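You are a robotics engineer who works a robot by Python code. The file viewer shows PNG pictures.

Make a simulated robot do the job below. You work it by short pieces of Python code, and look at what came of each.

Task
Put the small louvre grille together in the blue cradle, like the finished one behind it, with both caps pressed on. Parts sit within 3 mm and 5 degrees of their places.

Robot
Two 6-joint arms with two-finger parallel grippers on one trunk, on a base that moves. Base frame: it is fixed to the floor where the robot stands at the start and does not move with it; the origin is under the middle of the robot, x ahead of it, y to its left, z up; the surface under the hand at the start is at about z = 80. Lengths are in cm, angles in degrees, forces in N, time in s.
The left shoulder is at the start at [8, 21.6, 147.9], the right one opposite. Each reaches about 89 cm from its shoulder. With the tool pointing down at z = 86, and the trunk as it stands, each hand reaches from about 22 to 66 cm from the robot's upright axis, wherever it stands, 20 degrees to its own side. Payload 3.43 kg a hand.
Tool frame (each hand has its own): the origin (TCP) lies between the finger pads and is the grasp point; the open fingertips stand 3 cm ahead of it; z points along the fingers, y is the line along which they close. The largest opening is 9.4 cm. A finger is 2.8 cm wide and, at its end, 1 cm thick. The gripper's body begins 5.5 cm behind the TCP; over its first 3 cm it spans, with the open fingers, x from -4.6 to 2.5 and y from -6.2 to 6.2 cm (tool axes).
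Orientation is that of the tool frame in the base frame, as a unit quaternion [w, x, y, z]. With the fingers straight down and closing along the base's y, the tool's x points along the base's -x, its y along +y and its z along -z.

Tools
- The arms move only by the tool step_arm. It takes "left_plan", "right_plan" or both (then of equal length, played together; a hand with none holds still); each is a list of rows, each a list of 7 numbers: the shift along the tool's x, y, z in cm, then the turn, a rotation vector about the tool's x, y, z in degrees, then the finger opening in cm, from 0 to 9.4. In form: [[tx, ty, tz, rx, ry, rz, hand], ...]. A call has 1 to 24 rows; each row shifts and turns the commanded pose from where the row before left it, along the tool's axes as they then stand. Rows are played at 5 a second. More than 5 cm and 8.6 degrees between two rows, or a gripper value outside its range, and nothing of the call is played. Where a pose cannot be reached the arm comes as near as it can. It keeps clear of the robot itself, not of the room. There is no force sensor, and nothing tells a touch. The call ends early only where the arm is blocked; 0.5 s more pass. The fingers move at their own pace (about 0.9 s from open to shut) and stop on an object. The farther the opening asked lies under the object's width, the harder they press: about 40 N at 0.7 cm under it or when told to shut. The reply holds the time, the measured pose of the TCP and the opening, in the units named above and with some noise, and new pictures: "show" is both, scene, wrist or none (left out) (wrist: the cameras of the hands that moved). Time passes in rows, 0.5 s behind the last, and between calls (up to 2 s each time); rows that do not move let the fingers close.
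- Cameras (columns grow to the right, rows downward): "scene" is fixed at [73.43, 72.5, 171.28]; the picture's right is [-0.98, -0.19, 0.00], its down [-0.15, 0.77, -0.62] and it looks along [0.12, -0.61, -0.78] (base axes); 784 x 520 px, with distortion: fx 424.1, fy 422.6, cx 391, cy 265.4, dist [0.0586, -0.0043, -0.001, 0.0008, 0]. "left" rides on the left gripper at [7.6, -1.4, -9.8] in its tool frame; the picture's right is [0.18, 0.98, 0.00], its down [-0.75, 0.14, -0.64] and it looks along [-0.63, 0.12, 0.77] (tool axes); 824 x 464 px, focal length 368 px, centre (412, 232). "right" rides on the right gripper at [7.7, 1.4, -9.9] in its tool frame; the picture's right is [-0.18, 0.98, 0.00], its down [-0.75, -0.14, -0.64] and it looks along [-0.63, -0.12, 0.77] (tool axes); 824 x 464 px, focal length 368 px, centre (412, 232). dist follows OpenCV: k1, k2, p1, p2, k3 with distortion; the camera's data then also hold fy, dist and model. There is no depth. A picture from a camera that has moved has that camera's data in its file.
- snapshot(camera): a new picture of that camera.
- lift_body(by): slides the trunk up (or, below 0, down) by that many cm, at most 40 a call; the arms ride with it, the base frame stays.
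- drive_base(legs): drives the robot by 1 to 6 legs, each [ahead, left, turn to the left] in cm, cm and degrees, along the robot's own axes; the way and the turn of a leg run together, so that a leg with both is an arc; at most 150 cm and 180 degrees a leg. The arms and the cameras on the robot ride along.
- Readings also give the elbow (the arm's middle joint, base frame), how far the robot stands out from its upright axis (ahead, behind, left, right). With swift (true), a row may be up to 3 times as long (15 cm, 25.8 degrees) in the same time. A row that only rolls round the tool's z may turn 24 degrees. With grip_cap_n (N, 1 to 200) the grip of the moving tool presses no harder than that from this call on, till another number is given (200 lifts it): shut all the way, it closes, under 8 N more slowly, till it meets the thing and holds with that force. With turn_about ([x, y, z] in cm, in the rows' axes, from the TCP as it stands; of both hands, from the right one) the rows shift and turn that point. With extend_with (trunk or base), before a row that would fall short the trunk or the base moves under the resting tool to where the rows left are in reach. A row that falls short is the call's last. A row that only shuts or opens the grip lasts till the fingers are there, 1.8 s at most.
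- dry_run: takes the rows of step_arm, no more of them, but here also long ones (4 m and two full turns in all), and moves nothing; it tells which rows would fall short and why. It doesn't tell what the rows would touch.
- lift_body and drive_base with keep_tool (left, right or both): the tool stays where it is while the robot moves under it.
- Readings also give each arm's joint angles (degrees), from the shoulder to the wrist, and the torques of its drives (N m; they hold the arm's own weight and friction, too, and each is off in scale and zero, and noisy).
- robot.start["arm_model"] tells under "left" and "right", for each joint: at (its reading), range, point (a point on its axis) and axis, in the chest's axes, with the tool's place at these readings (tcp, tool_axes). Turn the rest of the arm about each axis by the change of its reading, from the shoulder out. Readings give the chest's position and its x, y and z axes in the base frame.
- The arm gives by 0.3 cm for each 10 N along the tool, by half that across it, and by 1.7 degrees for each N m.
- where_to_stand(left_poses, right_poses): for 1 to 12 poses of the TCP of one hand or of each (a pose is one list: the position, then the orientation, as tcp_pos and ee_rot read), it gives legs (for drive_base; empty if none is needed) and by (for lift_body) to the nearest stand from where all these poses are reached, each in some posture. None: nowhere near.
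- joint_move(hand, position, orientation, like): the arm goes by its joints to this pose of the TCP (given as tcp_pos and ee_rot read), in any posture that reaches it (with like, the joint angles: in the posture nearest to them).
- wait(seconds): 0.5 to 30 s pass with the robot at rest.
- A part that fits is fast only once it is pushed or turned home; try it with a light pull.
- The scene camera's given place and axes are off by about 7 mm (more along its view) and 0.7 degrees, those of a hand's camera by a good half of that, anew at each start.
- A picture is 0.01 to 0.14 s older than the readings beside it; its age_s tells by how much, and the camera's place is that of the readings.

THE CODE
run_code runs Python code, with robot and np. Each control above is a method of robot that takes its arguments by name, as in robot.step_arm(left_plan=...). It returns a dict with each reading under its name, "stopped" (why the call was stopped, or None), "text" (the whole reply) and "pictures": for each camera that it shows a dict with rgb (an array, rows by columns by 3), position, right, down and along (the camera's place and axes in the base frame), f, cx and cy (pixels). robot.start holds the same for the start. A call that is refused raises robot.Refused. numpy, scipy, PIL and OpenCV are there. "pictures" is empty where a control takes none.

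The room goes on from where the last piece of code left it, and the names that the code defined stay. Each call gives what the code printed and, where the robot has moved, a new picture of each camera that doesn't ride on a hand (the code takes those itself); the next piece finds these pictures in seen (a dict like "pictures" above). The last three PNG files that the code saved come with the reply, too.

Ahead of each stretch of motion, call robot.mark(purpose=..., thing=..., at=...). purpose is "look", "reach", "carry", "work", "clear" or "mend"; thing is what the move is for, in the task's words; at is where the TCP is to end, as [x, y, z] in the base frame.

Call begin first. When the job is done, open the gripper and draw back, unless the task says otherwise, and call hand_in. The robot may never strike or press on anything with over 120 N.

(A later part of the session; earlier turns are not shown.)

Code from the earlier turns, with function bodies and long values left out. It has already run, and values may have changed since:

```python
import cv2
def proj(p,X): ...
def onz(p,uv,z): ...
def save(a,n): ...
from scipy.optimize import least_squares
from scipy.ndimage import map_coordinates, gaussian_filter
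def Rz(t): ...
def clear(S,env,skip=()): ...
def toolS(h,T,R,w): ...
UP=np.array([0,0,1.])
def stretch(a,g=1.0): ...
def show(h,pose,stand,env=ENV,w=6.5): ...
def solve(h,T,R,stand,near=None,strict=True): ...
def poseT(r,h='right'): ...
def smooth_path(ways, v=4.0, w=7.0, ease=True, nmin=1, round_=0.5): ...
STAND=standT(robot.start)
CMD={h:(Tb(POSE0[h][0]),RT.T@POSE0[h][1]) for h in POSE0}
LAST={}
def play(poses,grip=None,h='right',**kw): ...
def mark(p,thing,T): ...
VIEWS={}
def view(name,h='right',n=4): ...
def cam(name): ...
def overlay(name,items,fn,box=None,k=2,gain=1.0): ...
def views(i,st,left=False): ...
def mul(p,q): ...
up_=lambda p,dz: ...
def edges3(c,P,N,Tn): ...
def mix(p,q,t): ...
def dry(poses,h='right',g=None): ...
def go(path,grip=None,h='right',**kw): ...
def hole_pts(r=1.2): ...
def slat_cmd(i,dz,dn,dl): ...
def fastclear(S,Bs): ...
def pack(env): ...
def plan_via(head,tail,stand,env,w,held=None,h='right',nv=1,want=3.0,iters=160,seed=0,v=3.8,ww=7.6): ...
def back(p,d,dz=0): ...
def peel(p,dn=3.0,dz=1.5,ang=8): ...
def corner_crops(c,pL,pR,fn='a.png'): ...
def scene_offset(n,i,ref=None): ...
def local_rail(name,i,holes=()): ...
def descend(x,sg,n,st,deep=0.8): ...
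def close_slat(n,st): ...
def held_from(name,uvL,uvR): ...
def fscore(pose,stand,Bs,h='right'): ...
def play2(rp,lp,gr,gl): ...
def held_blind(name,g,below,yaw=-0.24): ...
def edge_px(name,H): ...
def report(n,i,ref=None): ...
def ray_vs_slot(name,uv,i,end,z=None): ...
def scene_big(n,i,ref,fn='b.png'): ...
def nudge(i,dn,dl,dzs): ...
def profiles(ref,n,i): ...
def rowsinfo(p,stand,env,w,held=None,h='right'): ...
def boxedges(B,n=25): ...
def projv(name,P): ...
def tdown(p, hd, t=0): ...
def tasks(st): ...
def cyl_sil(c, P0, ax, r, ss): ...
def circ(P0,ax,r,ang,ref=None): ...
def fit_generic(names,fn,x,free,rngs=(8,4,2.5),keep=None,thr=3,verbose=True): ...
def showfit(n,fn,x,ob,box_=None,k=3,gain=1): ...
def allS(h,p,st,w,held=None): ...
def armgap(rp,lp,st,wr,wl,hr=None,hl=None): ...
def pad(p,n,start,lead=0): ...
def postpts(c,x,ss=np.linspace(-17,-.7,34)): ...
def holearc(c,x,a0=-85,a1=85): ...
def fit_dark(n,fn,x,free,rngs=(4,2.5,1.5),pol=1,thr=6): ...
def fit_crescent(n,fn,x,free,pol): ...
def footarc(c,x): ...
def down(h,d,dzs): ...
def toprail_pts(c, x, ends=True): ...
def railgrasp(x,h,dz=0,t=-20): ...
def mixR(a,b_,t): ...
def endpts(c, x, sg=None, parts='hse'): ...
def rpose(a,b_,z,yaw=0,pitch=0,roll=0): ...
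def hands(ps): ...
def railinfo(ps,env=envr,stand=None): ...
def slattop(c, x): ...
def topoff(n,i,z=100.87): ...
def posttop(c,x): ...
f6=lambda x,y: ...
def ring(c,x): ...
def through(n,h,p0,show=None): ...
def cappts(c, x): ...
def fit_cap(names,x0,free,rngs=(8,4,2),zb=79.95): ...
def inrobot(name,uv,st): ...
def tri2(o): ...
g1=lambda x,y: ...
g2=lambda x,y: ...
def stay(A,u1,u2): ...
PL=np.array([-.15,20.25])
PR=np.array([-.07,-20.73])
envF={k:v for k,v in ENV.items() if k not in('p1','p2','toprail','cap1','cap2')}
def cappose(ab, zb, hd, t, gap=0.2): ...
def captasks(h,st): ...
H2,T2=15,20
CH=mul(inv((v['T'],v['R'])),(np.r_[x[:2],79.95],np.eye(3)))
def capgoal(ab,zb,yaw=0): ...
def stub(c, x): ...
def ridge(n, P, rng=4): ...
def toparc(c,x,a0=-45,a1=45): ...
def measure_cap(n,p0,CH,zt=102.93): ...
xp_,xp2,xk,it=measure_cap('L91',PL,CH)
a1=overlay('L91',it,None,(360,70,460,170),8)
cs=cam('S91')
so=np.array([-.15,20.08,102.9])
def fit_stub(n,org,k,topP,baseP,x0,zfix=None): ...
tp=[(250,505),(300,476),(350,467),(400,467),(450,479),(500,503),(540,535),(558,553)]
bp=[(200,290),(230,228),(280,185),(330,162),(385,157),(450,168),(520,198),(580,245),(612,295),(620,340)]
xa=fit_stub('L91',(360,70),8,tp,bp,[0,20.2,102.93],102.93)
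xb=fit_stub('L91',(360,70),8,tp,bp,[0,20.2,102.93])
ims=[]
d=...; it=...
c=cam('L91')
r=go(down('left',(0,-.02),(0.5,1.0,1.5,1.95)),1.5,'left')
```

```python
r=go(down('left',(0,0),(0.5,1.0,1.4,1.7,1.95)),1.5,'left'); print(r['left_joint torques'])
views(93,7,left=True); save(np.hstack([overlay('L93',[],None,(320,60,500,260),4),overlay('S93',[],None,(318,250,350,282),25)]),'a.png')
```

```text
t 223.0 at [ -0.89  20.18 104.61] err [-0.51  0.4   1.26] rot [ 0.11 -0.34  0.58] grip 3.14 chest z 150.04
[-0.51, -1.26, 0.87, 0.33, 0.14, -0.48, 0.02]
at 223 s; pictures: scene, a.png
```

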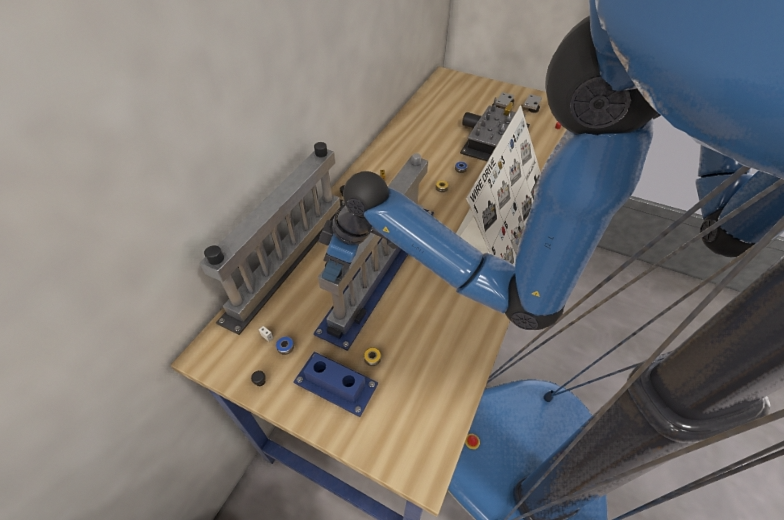

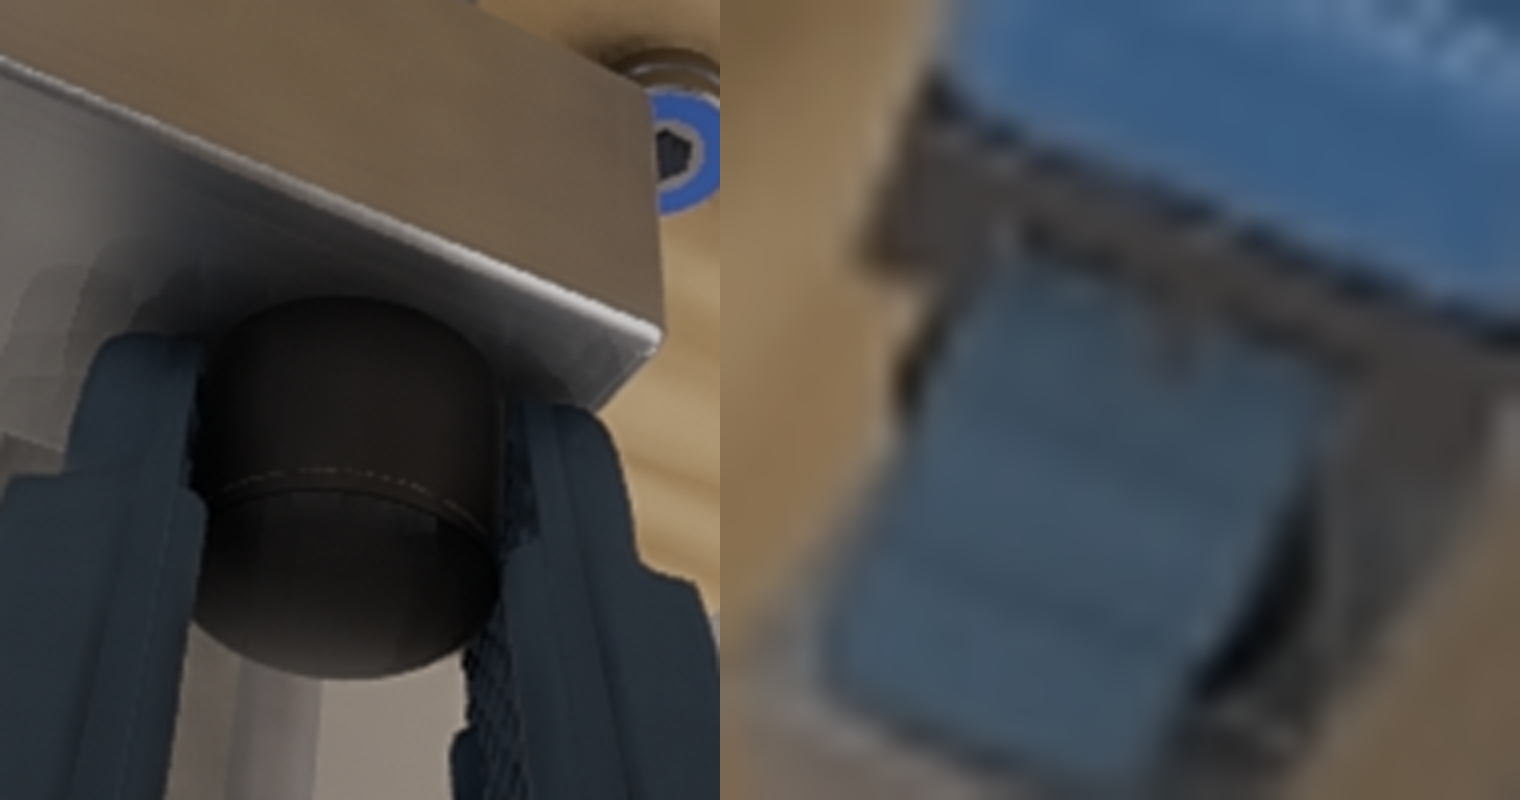

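```python
def shift_between(n0,n1,box_):
    u0,v0,u1,v1=box_; A=VIEWS[n0]['rgb'].astype(np.float32).mean(-1); B_=VIEWS[n1]['rgb'].astype(np.float32).mean(-1)
    M=np.zeros(A.shape,np.uint8); M[v0:v1,u0:u1]=1; Wm=np.eye(2,3,dtype=np.float32)
    cc,Wm=cv2.findTransformECC(A,B_,Wm,cv2.MOTION_TRANSLATION,(3,100,1e-6),M,1); return Wm[:,2].round(2),round(cc,3)
def gap_by_corner(n0,uv0,z0,n1,uv1):
    c0_,c1_=cam(n0),cam(n1); v0,v1=VIEWS[n0],VIEWS[n1]; P=onz(c0_,uv0,z0); Pt=v0['R'].T@(P-v0['T']); up=v0['R'].T@UP
    s=least_squares(lambda d:proj(c1_,(v1['T']+v1['R']@(Pt+d[0]*up))[None])[0]-uv1,[0.]); return round(s.x[0],2),s.fun.round(1)
print('travel L91->L92',gap_by_corner('L91',(480.4,92.6),101.09,'L92',(484.6,125.1)),'L91->L93',gap_by_corner('L91',(480.4,92.6),101.09,'L93',(484.6,145.1)),'needed 3.03')
T0,R0=CMD['left']; hd=Rz(np.radians(H2))@[1.,0,0]
r=go([(T0+hd*.17+[0,0,-.35],R0),(T0+hd*.26+[0,0,-.7],R0),(T0+hd*.28+[0,0,-.8],R0)],1.5,'left'); print(r['left_joint torques'])
views(94,7,left=True); print('rail',shift_between('L93','L94',(440,100,500,160)),'cap',shift_between('L93','L94',(380,170,435,235)))
save(np.hstack([overlay('L94',[],None,(320,60,500,260),4),overlay('S94',[],None,(318,250,350,282),25)]),'a.png')
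```

```text
travel L91->L92 (np.float64(2.0), array([-2.2,  0.1])) L91->L93 (np.float64(3.11), array([-1. ,  0.1])) needed 3.03
t 223.7 at [ -0.69  19.91 104.59] err [-0.58  0.06  2.04] rot [ 0.25 -1.26  0.45] grip 3.14 chest z 150.02
[-0.33, -5.55, 0.79, -6.25, 0.65, -1.45, 0.03]
rail (array([ 1.39, -0.7 ], dtype=float32), 0.986) cap (array([ 0.09, -0.07], dtype=float32), 0.997)
at 224 s; pictures: scene, a.png
```

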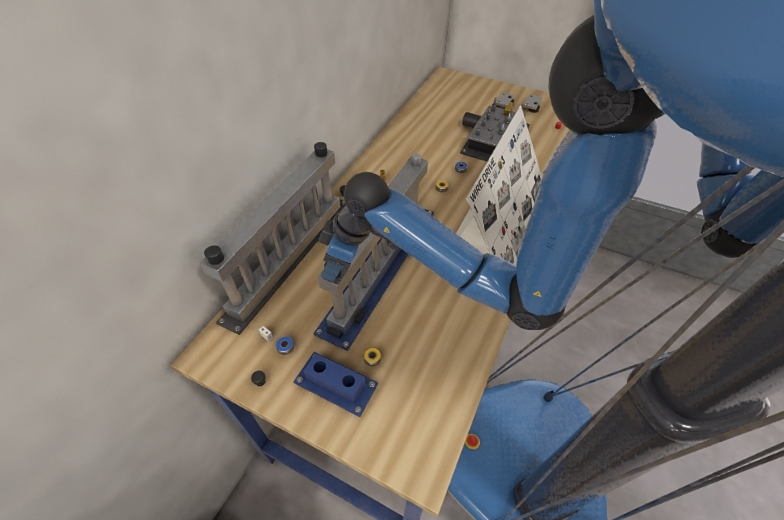

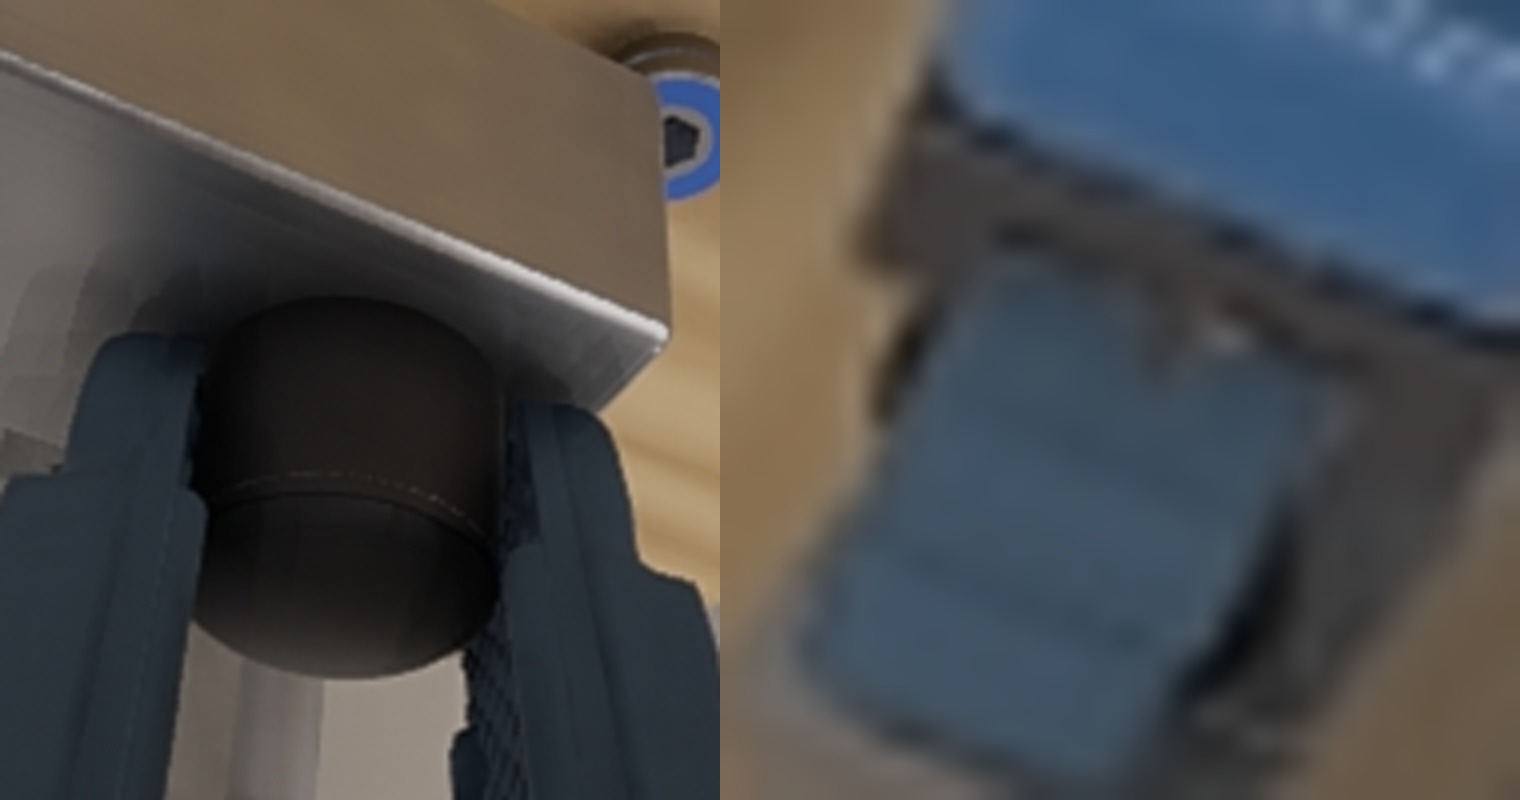

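```python
free=(T0+[0,0,.84],R0)
mark('work','left cap',poseT(LAST['r'],'left')[0]); r=go([(T0+hd*.1+[0,0,.1],R0),free,up_(free,.33)],1.5,'left'); print(r['left_joint torques'])
views(95,7,left=True); print('rail',shift_between('L93','L95',(440,100,500,160)),'cap',shift_between('L93','L95',(380,170,435,235)))
print('scene rail',shift_between('S83','S95',(318,280,350,296)),'scene bottom rail',shift_between('S83','S95',(322,312,350,338)))
save(np.hstack([overlay('L95',[],None,(320,60,500,260),4),overlay('S95',[],None,(318,250,350,282),25)]),'a.png')
```

```text
t 224.8 at [ -0.8   20.12 104.93] err [-0.41  0.35  0.41] rot [ 0.05 -0.48  0.45] grip 3.14 chest z 149.88
[-0.19, 4.13, 0.61, 7.59, -0.04, 0.21, -0.09]
rail (array([ 0.4 , -7.62], dtype=float32), 0.97) cap (array([ 0.21, -0.07], dtype=float32), 0.997)
scene rail (array([-1.37,  0.27], dtype=float32), 0.472) scene bottom rail (array([0.22, 0.09], dtype=float32), 0.994)
at 225 s; pictures: scene, a.png
```

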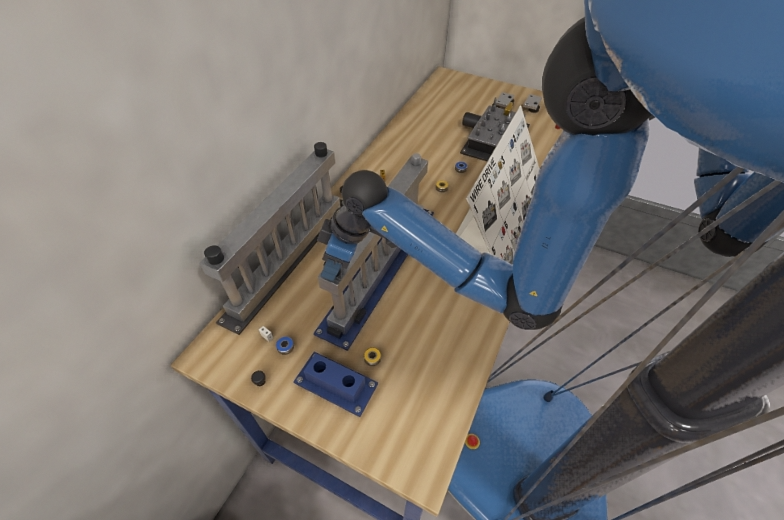

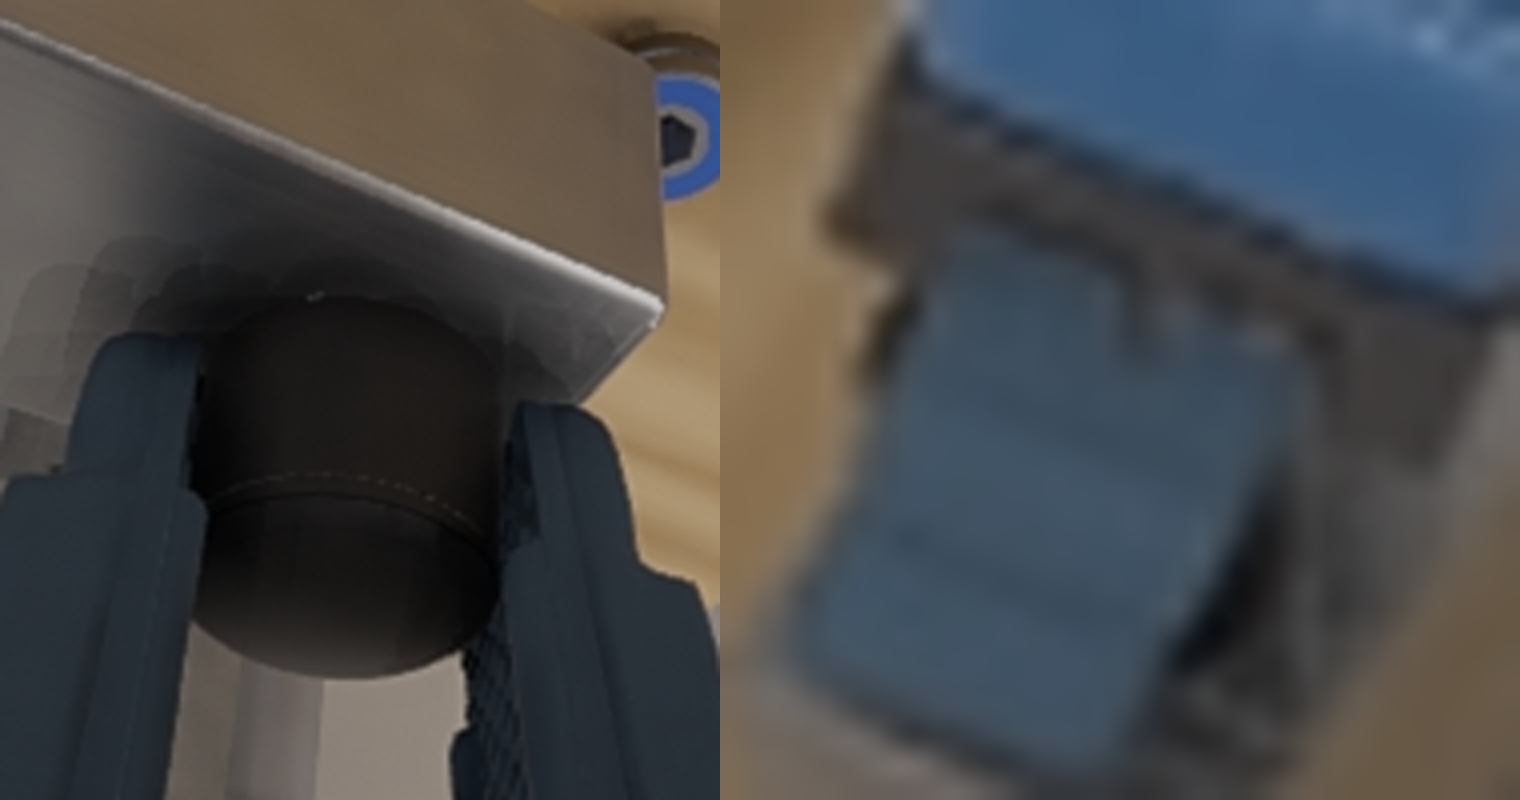

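```python
save(np.vstack([stretch(overlay(n,[],None,(330,0,560,150),6)) for n in('L93','L95')]),'a.png')
save(np.hstack([stretch(overlay(n,[],None,(318,275,358,330),14)) for n in('S83','S93','S95')]),'b.png')
```

```text
at 225 s; pictures: a.png, b.png
```

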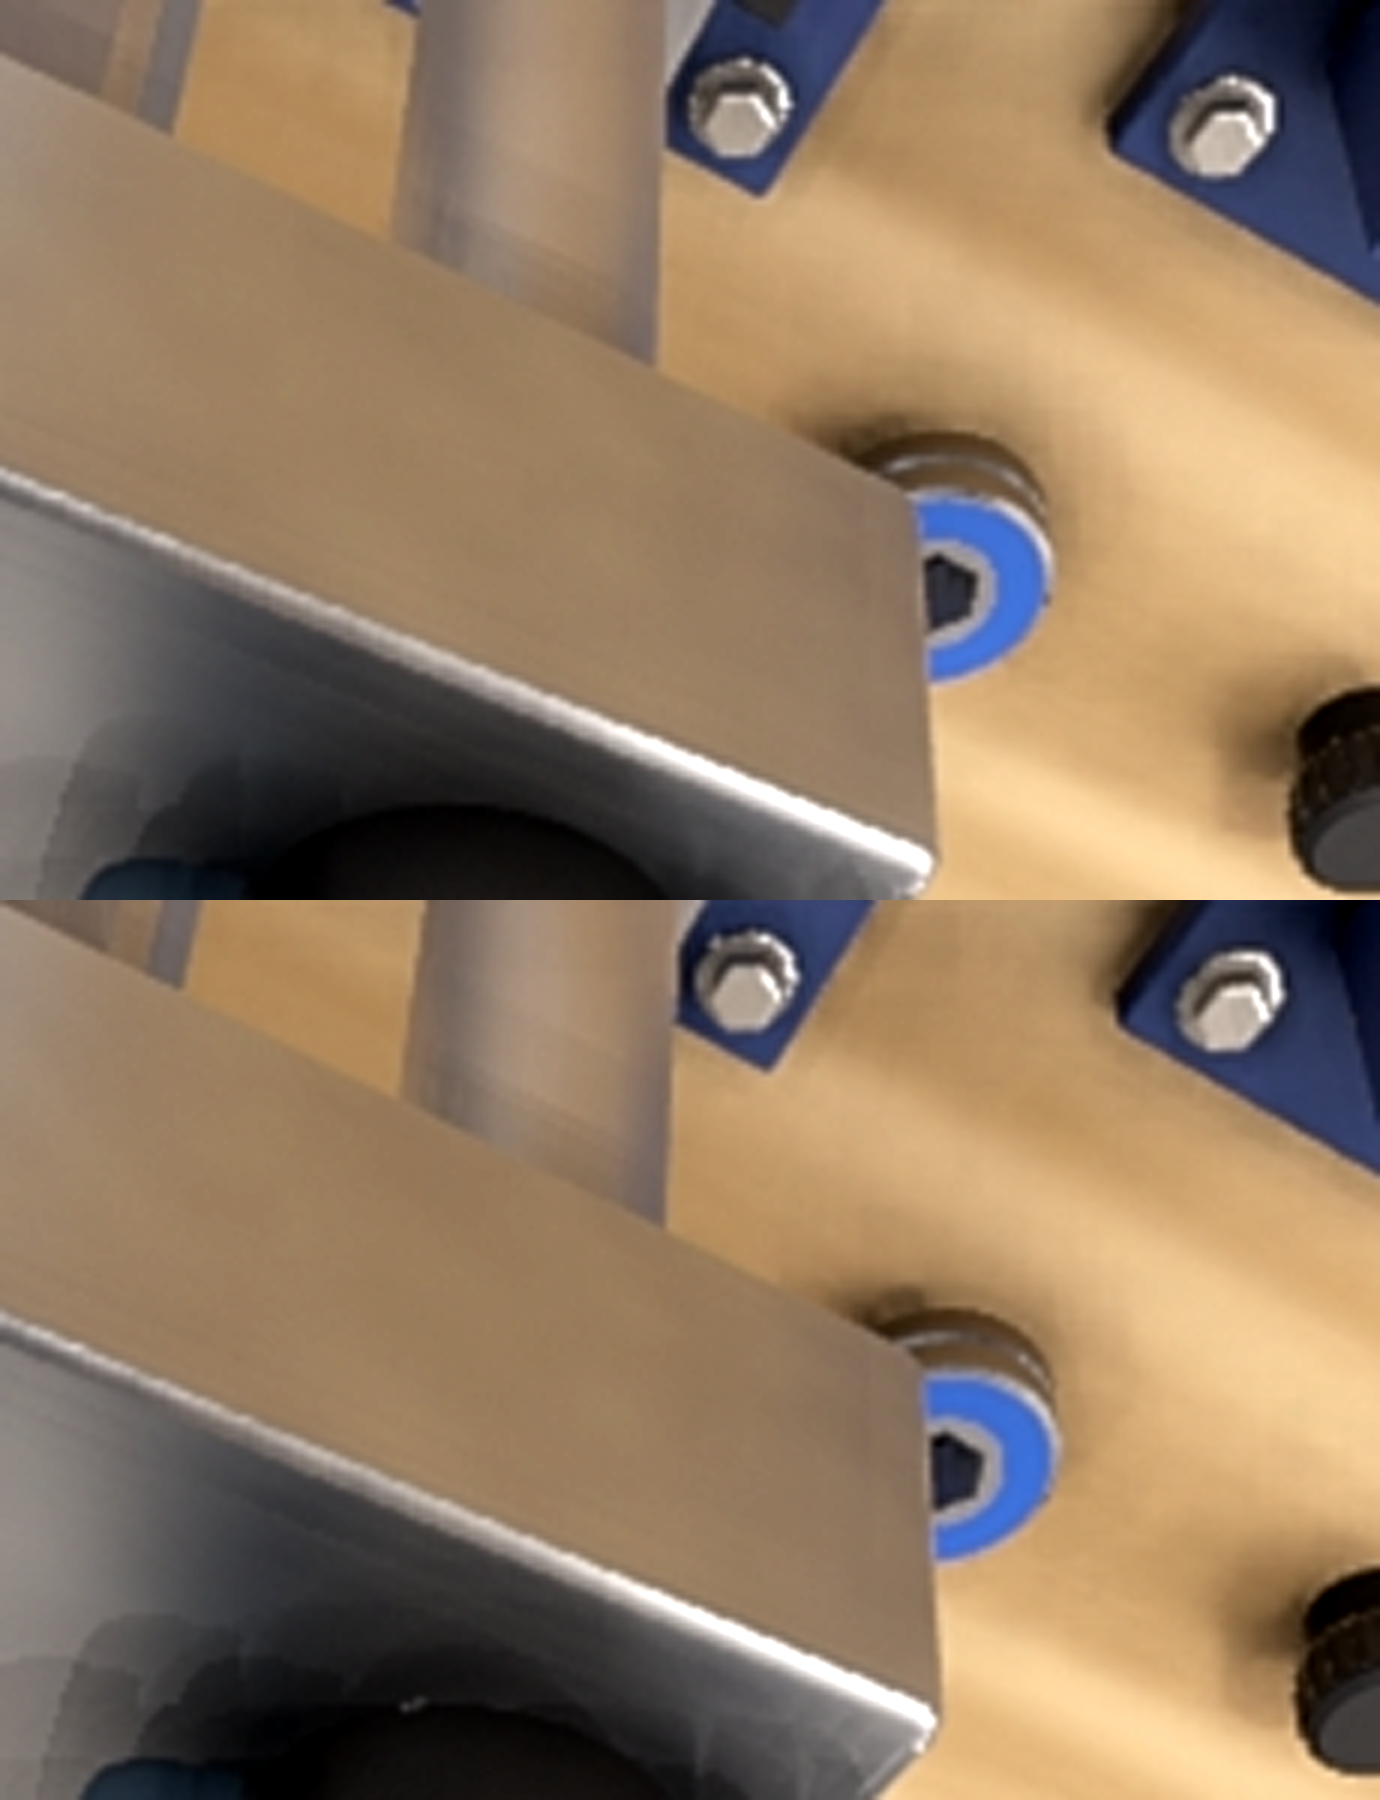

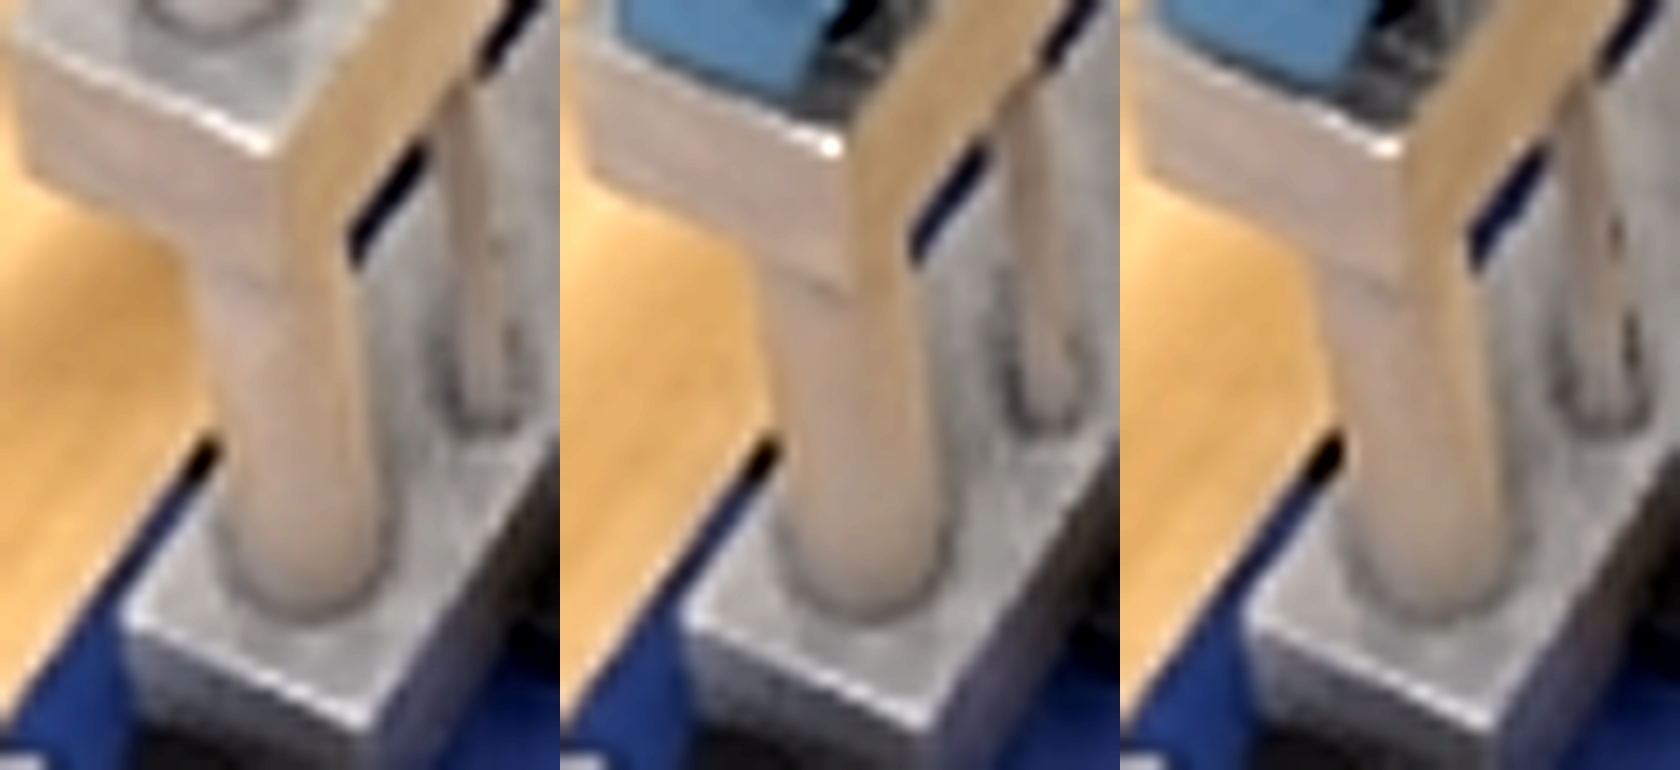

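```python
view('L95b','left',24)
def shaft(n):
    c=cam(n); v=VIEWS[n]; cp=mul((v['T'],v['R']),CH)[0]
    fn=lambda c,x:cyl_sil(c,np.array([x[0],x[1],96.]),UP*1.,1.245,np.linspace(-7,-2.2,14))
    x,ob=fit_generic([n],fn,[cp[0],cp[1]],[0,1],(5,3,2),verbose=False); x0=cp[:2]; d=(c['position']-cp)[:2]; d/=np.linalg.norm(d); e=np.array([-d[1],d[0]]); x=x0+e*((x-x0)@e)
    zs=np.arange(87,95.5,.04); an=np.radians(np.linspace(-45,45,31)); P=np.array([[np.r_[x+1.245*(np.cos(a)*d+np.sin(a)*e),z] for a in an] for z in zs])
    uv=proj(c,P.reshape(-1,3)); I=map_coordinates(c['rgb'].astype(float).mean(-1),[uv[:,1],uv[:,0]],order=3,mode='nearest').reshape(len(zs),-1); I[(uv[:,1]<1).reshape(I.shape)]=np.nan
    return zs,I,cp[2]
from scipy.ndimage import gaussian_filter1d
ims=[];prof={}
for n in('L91','L92','L93','L94','L95','L95b'):
    zs,I,zc=shaft(n); J=np.where(np.isnan(I),np.nanmean(I,0),I); Hp=gaussian_filter1d(J,1.5,axis=0)-gaussian_filter1d(J,9,axis=0); Hp[np.isnan(I)]=0; prof[n]=Hp; print(n,round(zc,2))
    ims.append(cv2.resize(np.clip(128+60*Hp[::-1],0,255).astype(np.uint8),(200,850),interpolation=cv2.INTER_CUBIC))
save(np.repeat(np.hstack(ims)[...,None],3,-1),'a.png')
```

```text
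L91 104.12
L92 102.12
L93 101.01
L94 101.01
L95 101.34
L95b 101.34
at 225 s; pictures: a.png
```

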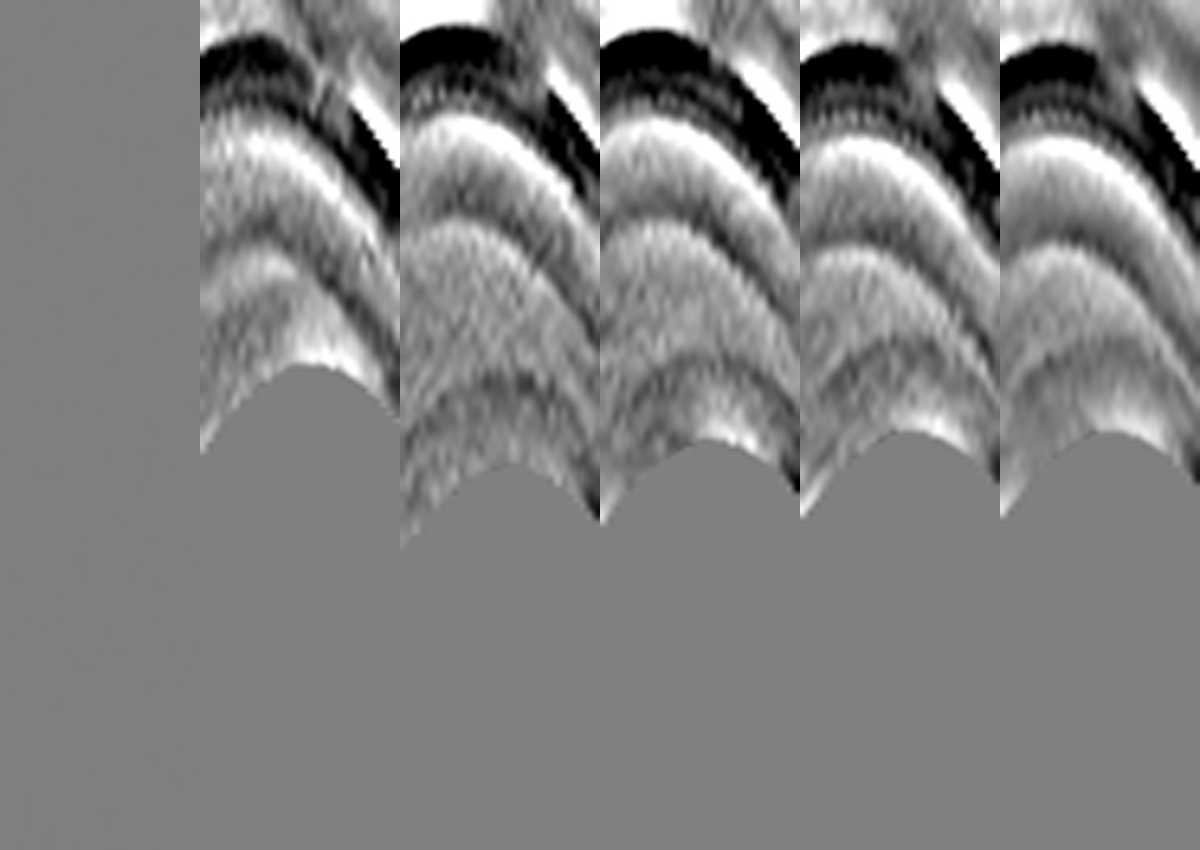

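```python
mark('work','left cap',poseT(LAST['r'],'left')[0]+[0,0,2.45]); r=go(down('left',(0,0),(-.6,-1.3,-2.0,-2.45)),1.5,'left'); print(r['left_joint torques'])
views(96,7,left=True); save(np.hstack([overlay(n,[],None,(340,40,500,220),5) for n in('L91','L96')]),'a.png')
save(np.hstack([stretch(overlay(n,[],None,(318,250,358,330),10)) for n in('S91','S96')]),'b.png')
```

```text
t 226.5 at [ -0.76  19.98 107.31] err [-0.37  0.2   0.34] rot [-0.06 -0.51  0.43] grip 3.14 chest z 149.90
[0.34, 3.78, 1.32, 7.39, 0.12, 0.05, -0.16]
at 226 s; pictures: scene, a.png, b.png
```

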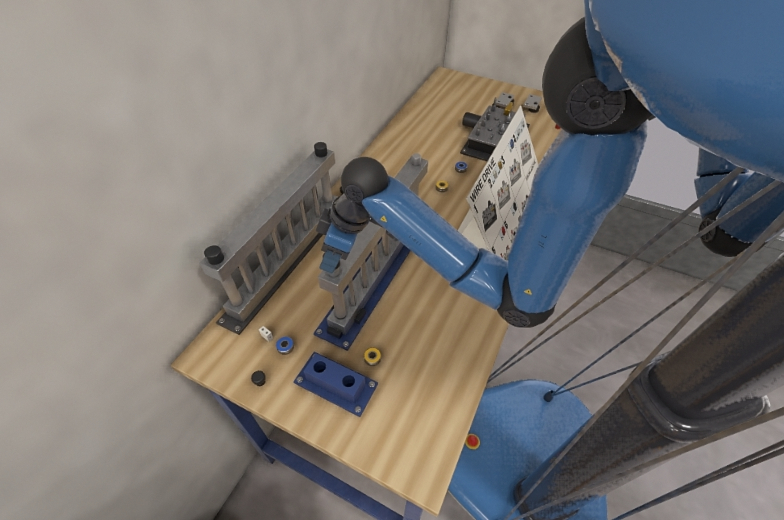

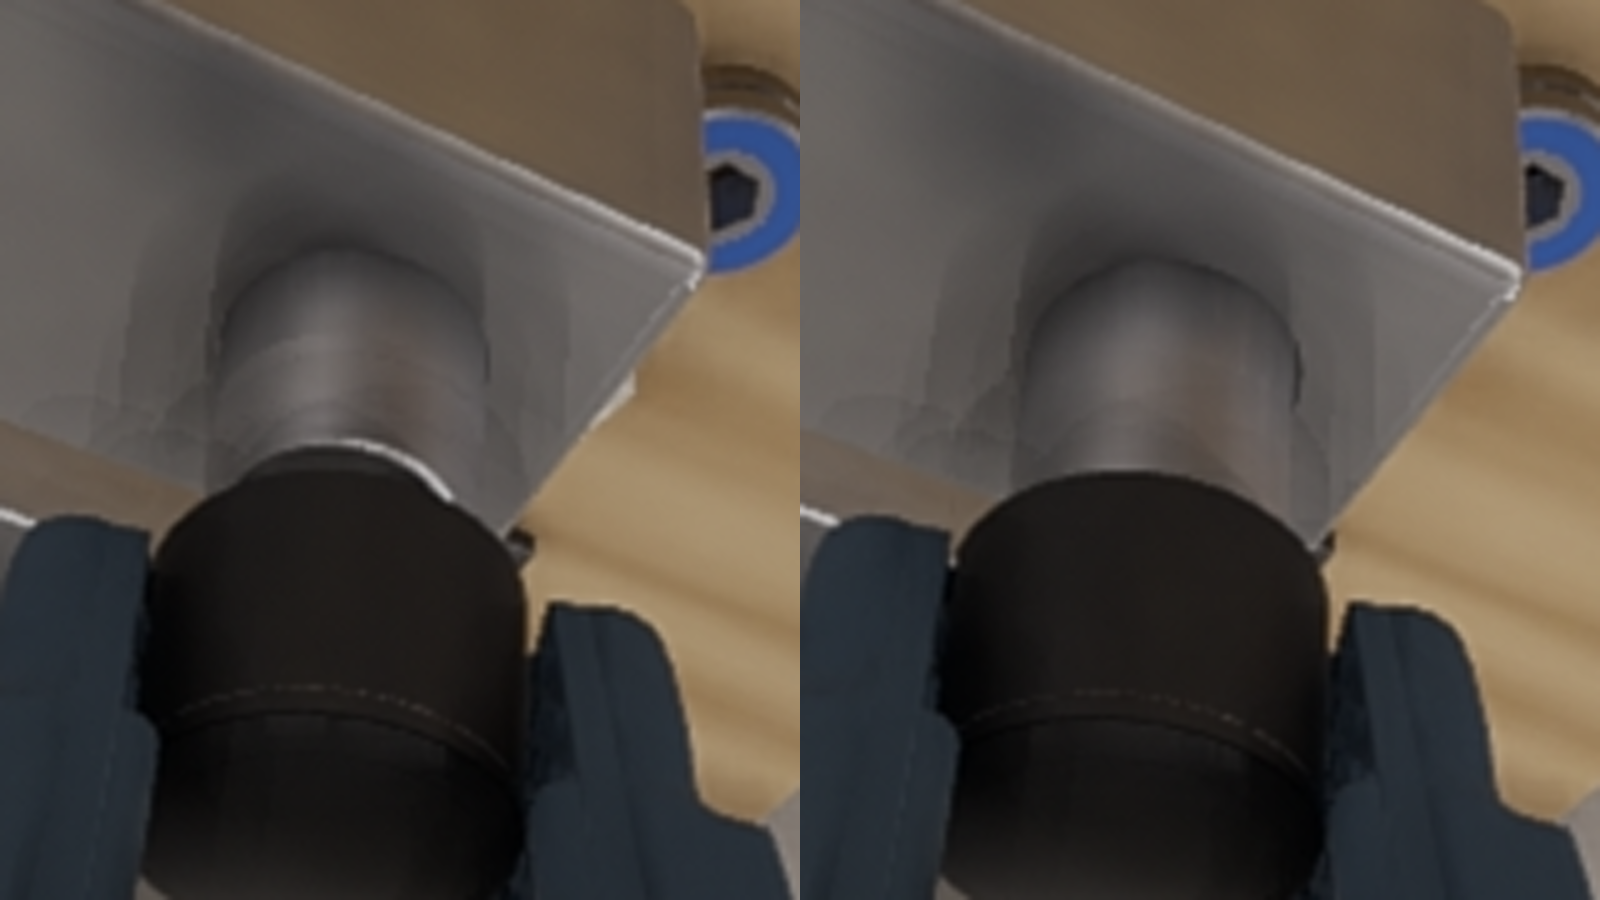

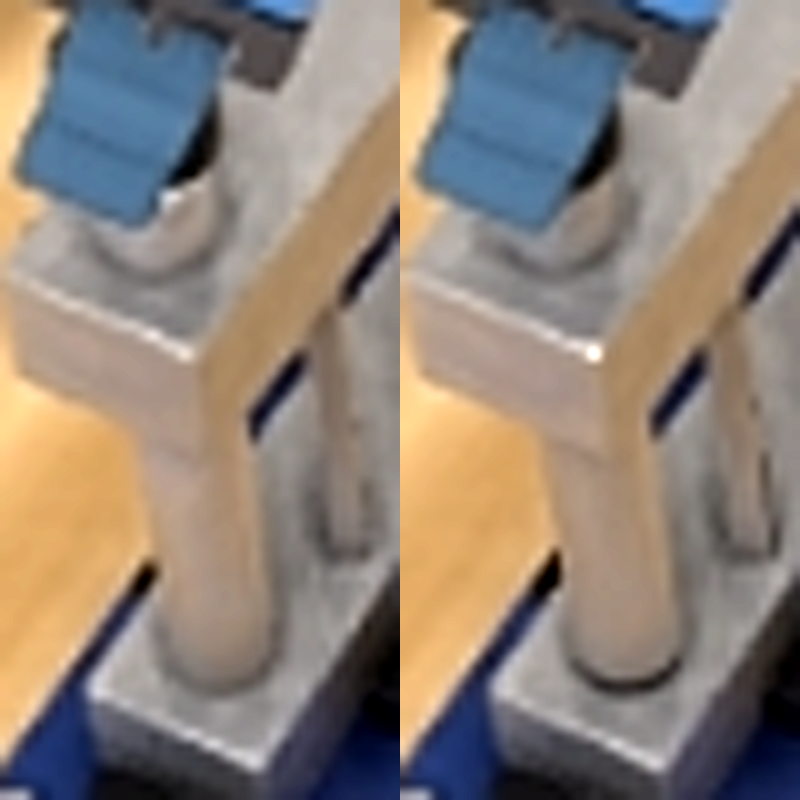

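```python
mark('work','left cap',poseT(LAST['r'],'left')[0]-[0,0,2.75]); T0,R0=CMD['left']
r=go([(T0+[0,0,-z]+hd*s,R0) for z,s in((.7,0),(1.6,0),(2.4,0),(2.9,.02),(3.25,.07))],1.5,'left'); print(r['left_joint torques'])
views(97,7,left=True); print('rail',shift_between('L93','L97',(440,100,500,160)),'cap',shift_between('L93','L97',(380,170,435,235)))
x,ob,fn=fit_cap(['S70'],[11.95,-1.9,1.62,2.42],[0,1]); CAP1=x[:2].copy()
envD=dict(envF)
for hd1,t1 in((-90,8),(-80,8),(-75,12),(-100,12),(-90,14)):
    g=cappose(CAP1,79.95,hd1,t1,.25); print(hd1,t1,show('left',g,STAND,envD,5.0),show('left',up_(g,8),STAND,envD,5.0)[1:],[show('left',cappose(PR,z,h_,t1),STAND,envD,3.2)[0] for z,h_ in((104.2,hd1),(104.2,-70))])
```

```text
t 227.8 at [ -0.84  20.07 104.59] err [-0.53  0.27  0.87] rot [-0.11 -0.75  0.41] grip 3.14 chest z 150.11
[-0.78, 1.27, 1.02, 3.24, 0.22, -0.66, -0.01]
rail (array([ 0.53, -0.82], dtype=float32), 0.996) cap (array([ 0.23, -0.01], dtype=float32), 0.997)
['S70'] [12.009, -1.922, 1.62, 2.42] 37 0.18
-90 8 (None,) ((7.2, 'grille'), (4.7, 'model')) [[3.0, 26.0, 86.0, 6.0, -106.0, -43.0], [2.0, 25.0, 87.0, 3.0, -105.0, -23.0]]
-80 8 ([28.0, 37.0, 21.0, 8.0, -55.0, -65.0], (2.8, 'grille'), (4.0, 'grille')) ((7.0, 'grille'), (4.0, 'grille')) [[2.0, 26.0, 87.0, 5.0, -106.0, -33.0], [2.0, 25.0, 87.0, 3.0, -105.0, -23.0]]
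-75 12 ([29.0, 32.0, 31.0, 12.0, -57.0, -63.0], (1.9, 'grille'), (3.0, 'grille')) ((6.7, 'grille'), (3.0, 'grille')) [[3.0, 23.0, 90.0, 6.0, -103.0, -28.0], [2.0, 23.0, 91.0, 5.0, -103.0, -23.0]]
-100 12 (None,) ((7.2, 'grille'), (4.0, 'model')) [[4.0, 26.0, 87.0, 10.0, -105.0, -53.0], [2.0, 23.0, 91.0, 5.0, -103.0, -23.0]]
-90 14 ([31.0, 37.0, 20.0, 17.0, -54.0, -82.0], (2.8, 'grille'), (4.4, 'mbase')) ((6.8, 'grille'), (4.7, 'model')) [[5.0, 24.0, 89.0, 10.0, -103.0, -43.0], [3.0, 22.0, 92.0, 6.0, -101.0, -23.0]]
at 228 s; pictures: scene
```

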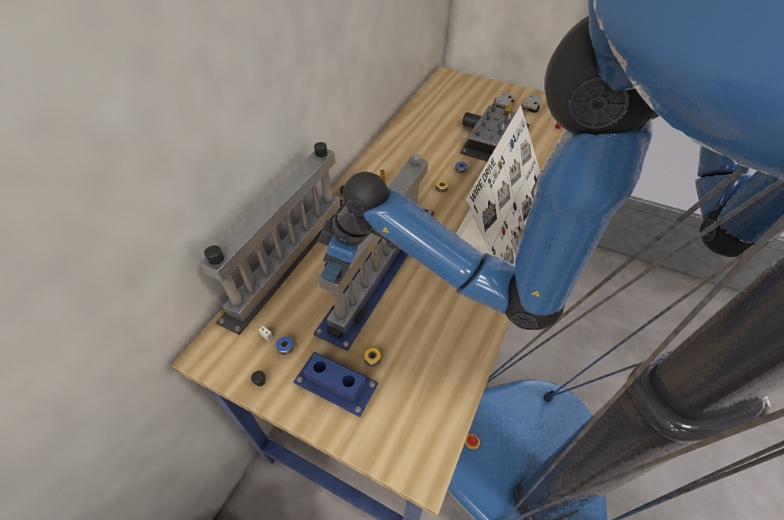

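```python
OFFL=np.array([-.45,.25,.38]); out=[]
for hd1 in range(-92,-66,3):
    for t1 in(6,8,10,12,14,16,18):
        g=cappose(CAP1,79.95,hd1,t1,.25); qc=solve('left',g[0]-OFFL,g[1],STAND)
        if qc is None or qc[2]<20: continue
        s=show('left',g,STAND,envD,5.0); tl=min(clear(toolS('left',*up_(g,z),5.0),envD,('table',))[0] for z in(0,4,8,12,16))
        out.append((s[1][0],tl,hd1,t1,round(qc[2])))
out.sort(reverse=True); print(out[:10])
H1,T1=out[0][2],out[0][3]; g1p=cappose(CAP1,79.95,H1,T1,.25)
c0=(T0+[0,0,-2.8],R0); cmd=lambda p:(p[0]-OFFL,p[1]); e=cmd(up_(g1p,4.0)); e2=cmd(up_(g1p,16))
ways=[up_(c0,1.2),(c0[0]+[1.2,.3,3.6],mix(c0,e,.02)[1]),(np.array([6,17,108.3]),mix(c0,e,.3)[1]),(np.array([11.5,6,106]),mix(c0,e,.8)[1]),(e2[0]+[.3,.8,0],e[1]),e]
p=smooth_path(ways,v=4,w=8.2,round_=.4); rowsinfo([(q[0]+OFFL,q[1]) for q in p],STAND,envD,5.0,h='left'); print(dry([c0,c0]+p+[cmd(g1p)],'left',5))
```

```text
[(2.0, 3.3, -77, 12, 20), (2.0, 2.4, -71, 10, 21), (1.9, 3.8, -80, 14, 20), (1.9, 1.9, -68, 10, 23), (1.8, 2.8, -74, 12, 23), (1.7, 3.3, -77, 14, 24), (1.7, 2.3, -71, 12, 26), (1.6, 4.3, -83, 18, 20), (1.6, 3.8, -80, 16, 23), (1.6, 2.7, -74, 14, 27)]
0 [ -0.2  20.1 106.8] tilt 20 (17.7, 'pl') (0.9, 'pl')  jm 15 sm 3.6 [48, -7, 127, -5, -100, 11]
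1 [  1.1  19.9 108.1] tilt 20 (17.7, 'pl') (1.9, 'pl')  jm 12 sm 5.0 [49, -4, 126, -4, -103, 7]
2 [  2.7  18.9 108.4] tilt 19 (17.0, 'pl') (2.2, 'pl')  jm 11 sm 6.4 [48, -1, 124, -1, -104, 0]
3 [  4.3  18.  108.5] tilt 18 (16.2, 'pl') (3.6, 'pl')  jm 11 sm 7.7 [48, 1, 121, 1, -104, -7]
4 [  5.7  16.7 108.5] tilt 18 (15.5, 'pl') (5.0, 'grille')  jm 10 sm 8.9 [47, 4, 118, 3, -105, -13]
5 [  6.7  14.9 108.2] tilt 17 (14.8, 'pl') (5.0, 'grille')  jm 10 sm 9.6 [45, 6, 115, 4, -105, -19]
6 [  7.7  13.  107.8] tilt 16 (14.1, 'pl') (5.1, 'grille')  jm 10 sm 10.3 [44, 8, 112, 6, -105, -24]
7 [  8.6  11.1 107.4] tilt 15 (13.5, 'pl') (5.2, 'grille')  jm 10 sm 11.0 [42, 10, 108, 7, -105, -30]
8 [  9.6   9.2 107. ] tilt 15 (13.1, 'pl') (5.5, 'grille')  jm 10 sm 11.8 [40, 13, 104, 8, -105, -36]
9 [ 10.5   7.2 106.5] tilt 14 (12.9, 'pl') (5.8, 'grille')  jm 10 sm 12.4 [38, 15, 100, 9, -105, -42]
10 [ 11.3   4.9 105. ] tilt 13 (12.6, 'pl') (5.8, 'grille')  jm 13 sm 12.7 [36, 17, 94, 10, -102, -48]
11 [ 11.7   2.2 102.3] tilt 13 (12.2, 'pl') (5.6, 'model')  jm 17 sm 12.7 [33, 19, 87, 10, -98, -53]
12 [12.1 -0.2 99.4] tilt 12 (11.1, 'grille') (5.0, 'model')  jm 22 sm 12.8 [31, 21, 78, 10, -93, -58]
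13 [12.1 -1.  95.8] tilt 12 (9.5, 'grille') (4.7, 'model')  jm 28 sm 12.8 [30, 22, 71, 10, -87, -59]
14 [12.  -1.2 91.9] tilt 12 (7.0, 'grille') (3.5, 'grille')  jm 36 sm 13.0 [30, 23, 62, 10, -79, -60]
15 [11.9 -1.4 88.8] tilt 12 (4.9, 'grille') (3.4, 'grille')  jm 43 sm 13.4 [30, 25, 54, 11, -72, -62]
16 [11.9 -1.5 87.4] tilt 12 (4.1, 'grille') (3.3, 'grille')  jm 46 sm 13.7 [29, 26, 49, 11, -69, -62]
every row is in reach
at 228 s; pictures: scene
```

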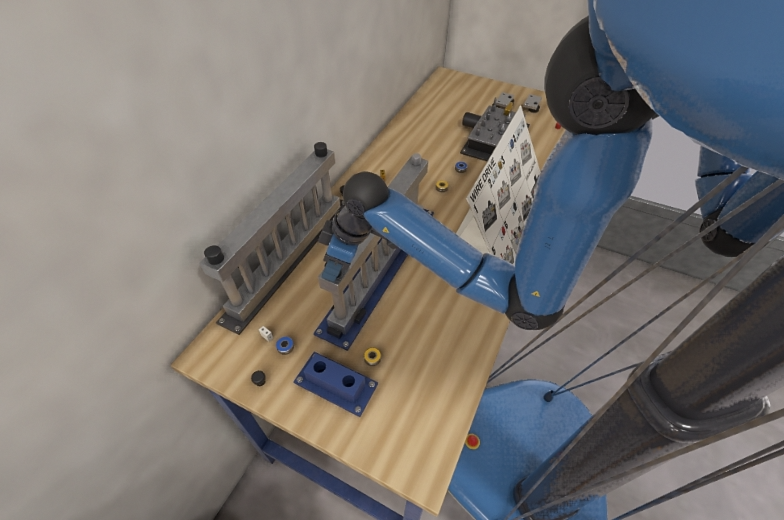

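```python
mark('clear','left cap',ways[1][0]); play([c0,c0],[3.1,5.2],'left')
mark('reach','right cap',g1p[0]); r=go(p,5.2,'left'); views(98,7,left=True); print(r['left_joint torques'],r['left_joint angles'])
x,ob,fn=fit_cap(['L98'],[*CAP1,1.62,2.42],[0,1]); xc=x; save(showfit('L98',fn,x,ob,(0,0,824,464),2),'a.png')
```

```text
t 229.2 at [ -0.78  20.02 104.64] err [-0.4   0.25  0.47] rot [-0.11  0.09  0.45] grip 5.25 chest z 150.02
t 233.0 at [12.26 -1.5  87.49] err [-0.11  0.27  0.44] rot [ 0.29 -0.19  0.38] grip 5.25 chest z 150.02
[-0.31, 14.51, 0.76, 8.12, 0.15, 0.09, 0.03] [29.3, 25.5, 0.0, 50.5, 10.7, -69.8, -61.5]
['L98'] [11.989, -1.978, 1.62, 2.42] 40 0.2
at 233 s; pictures: scene, a.png
```

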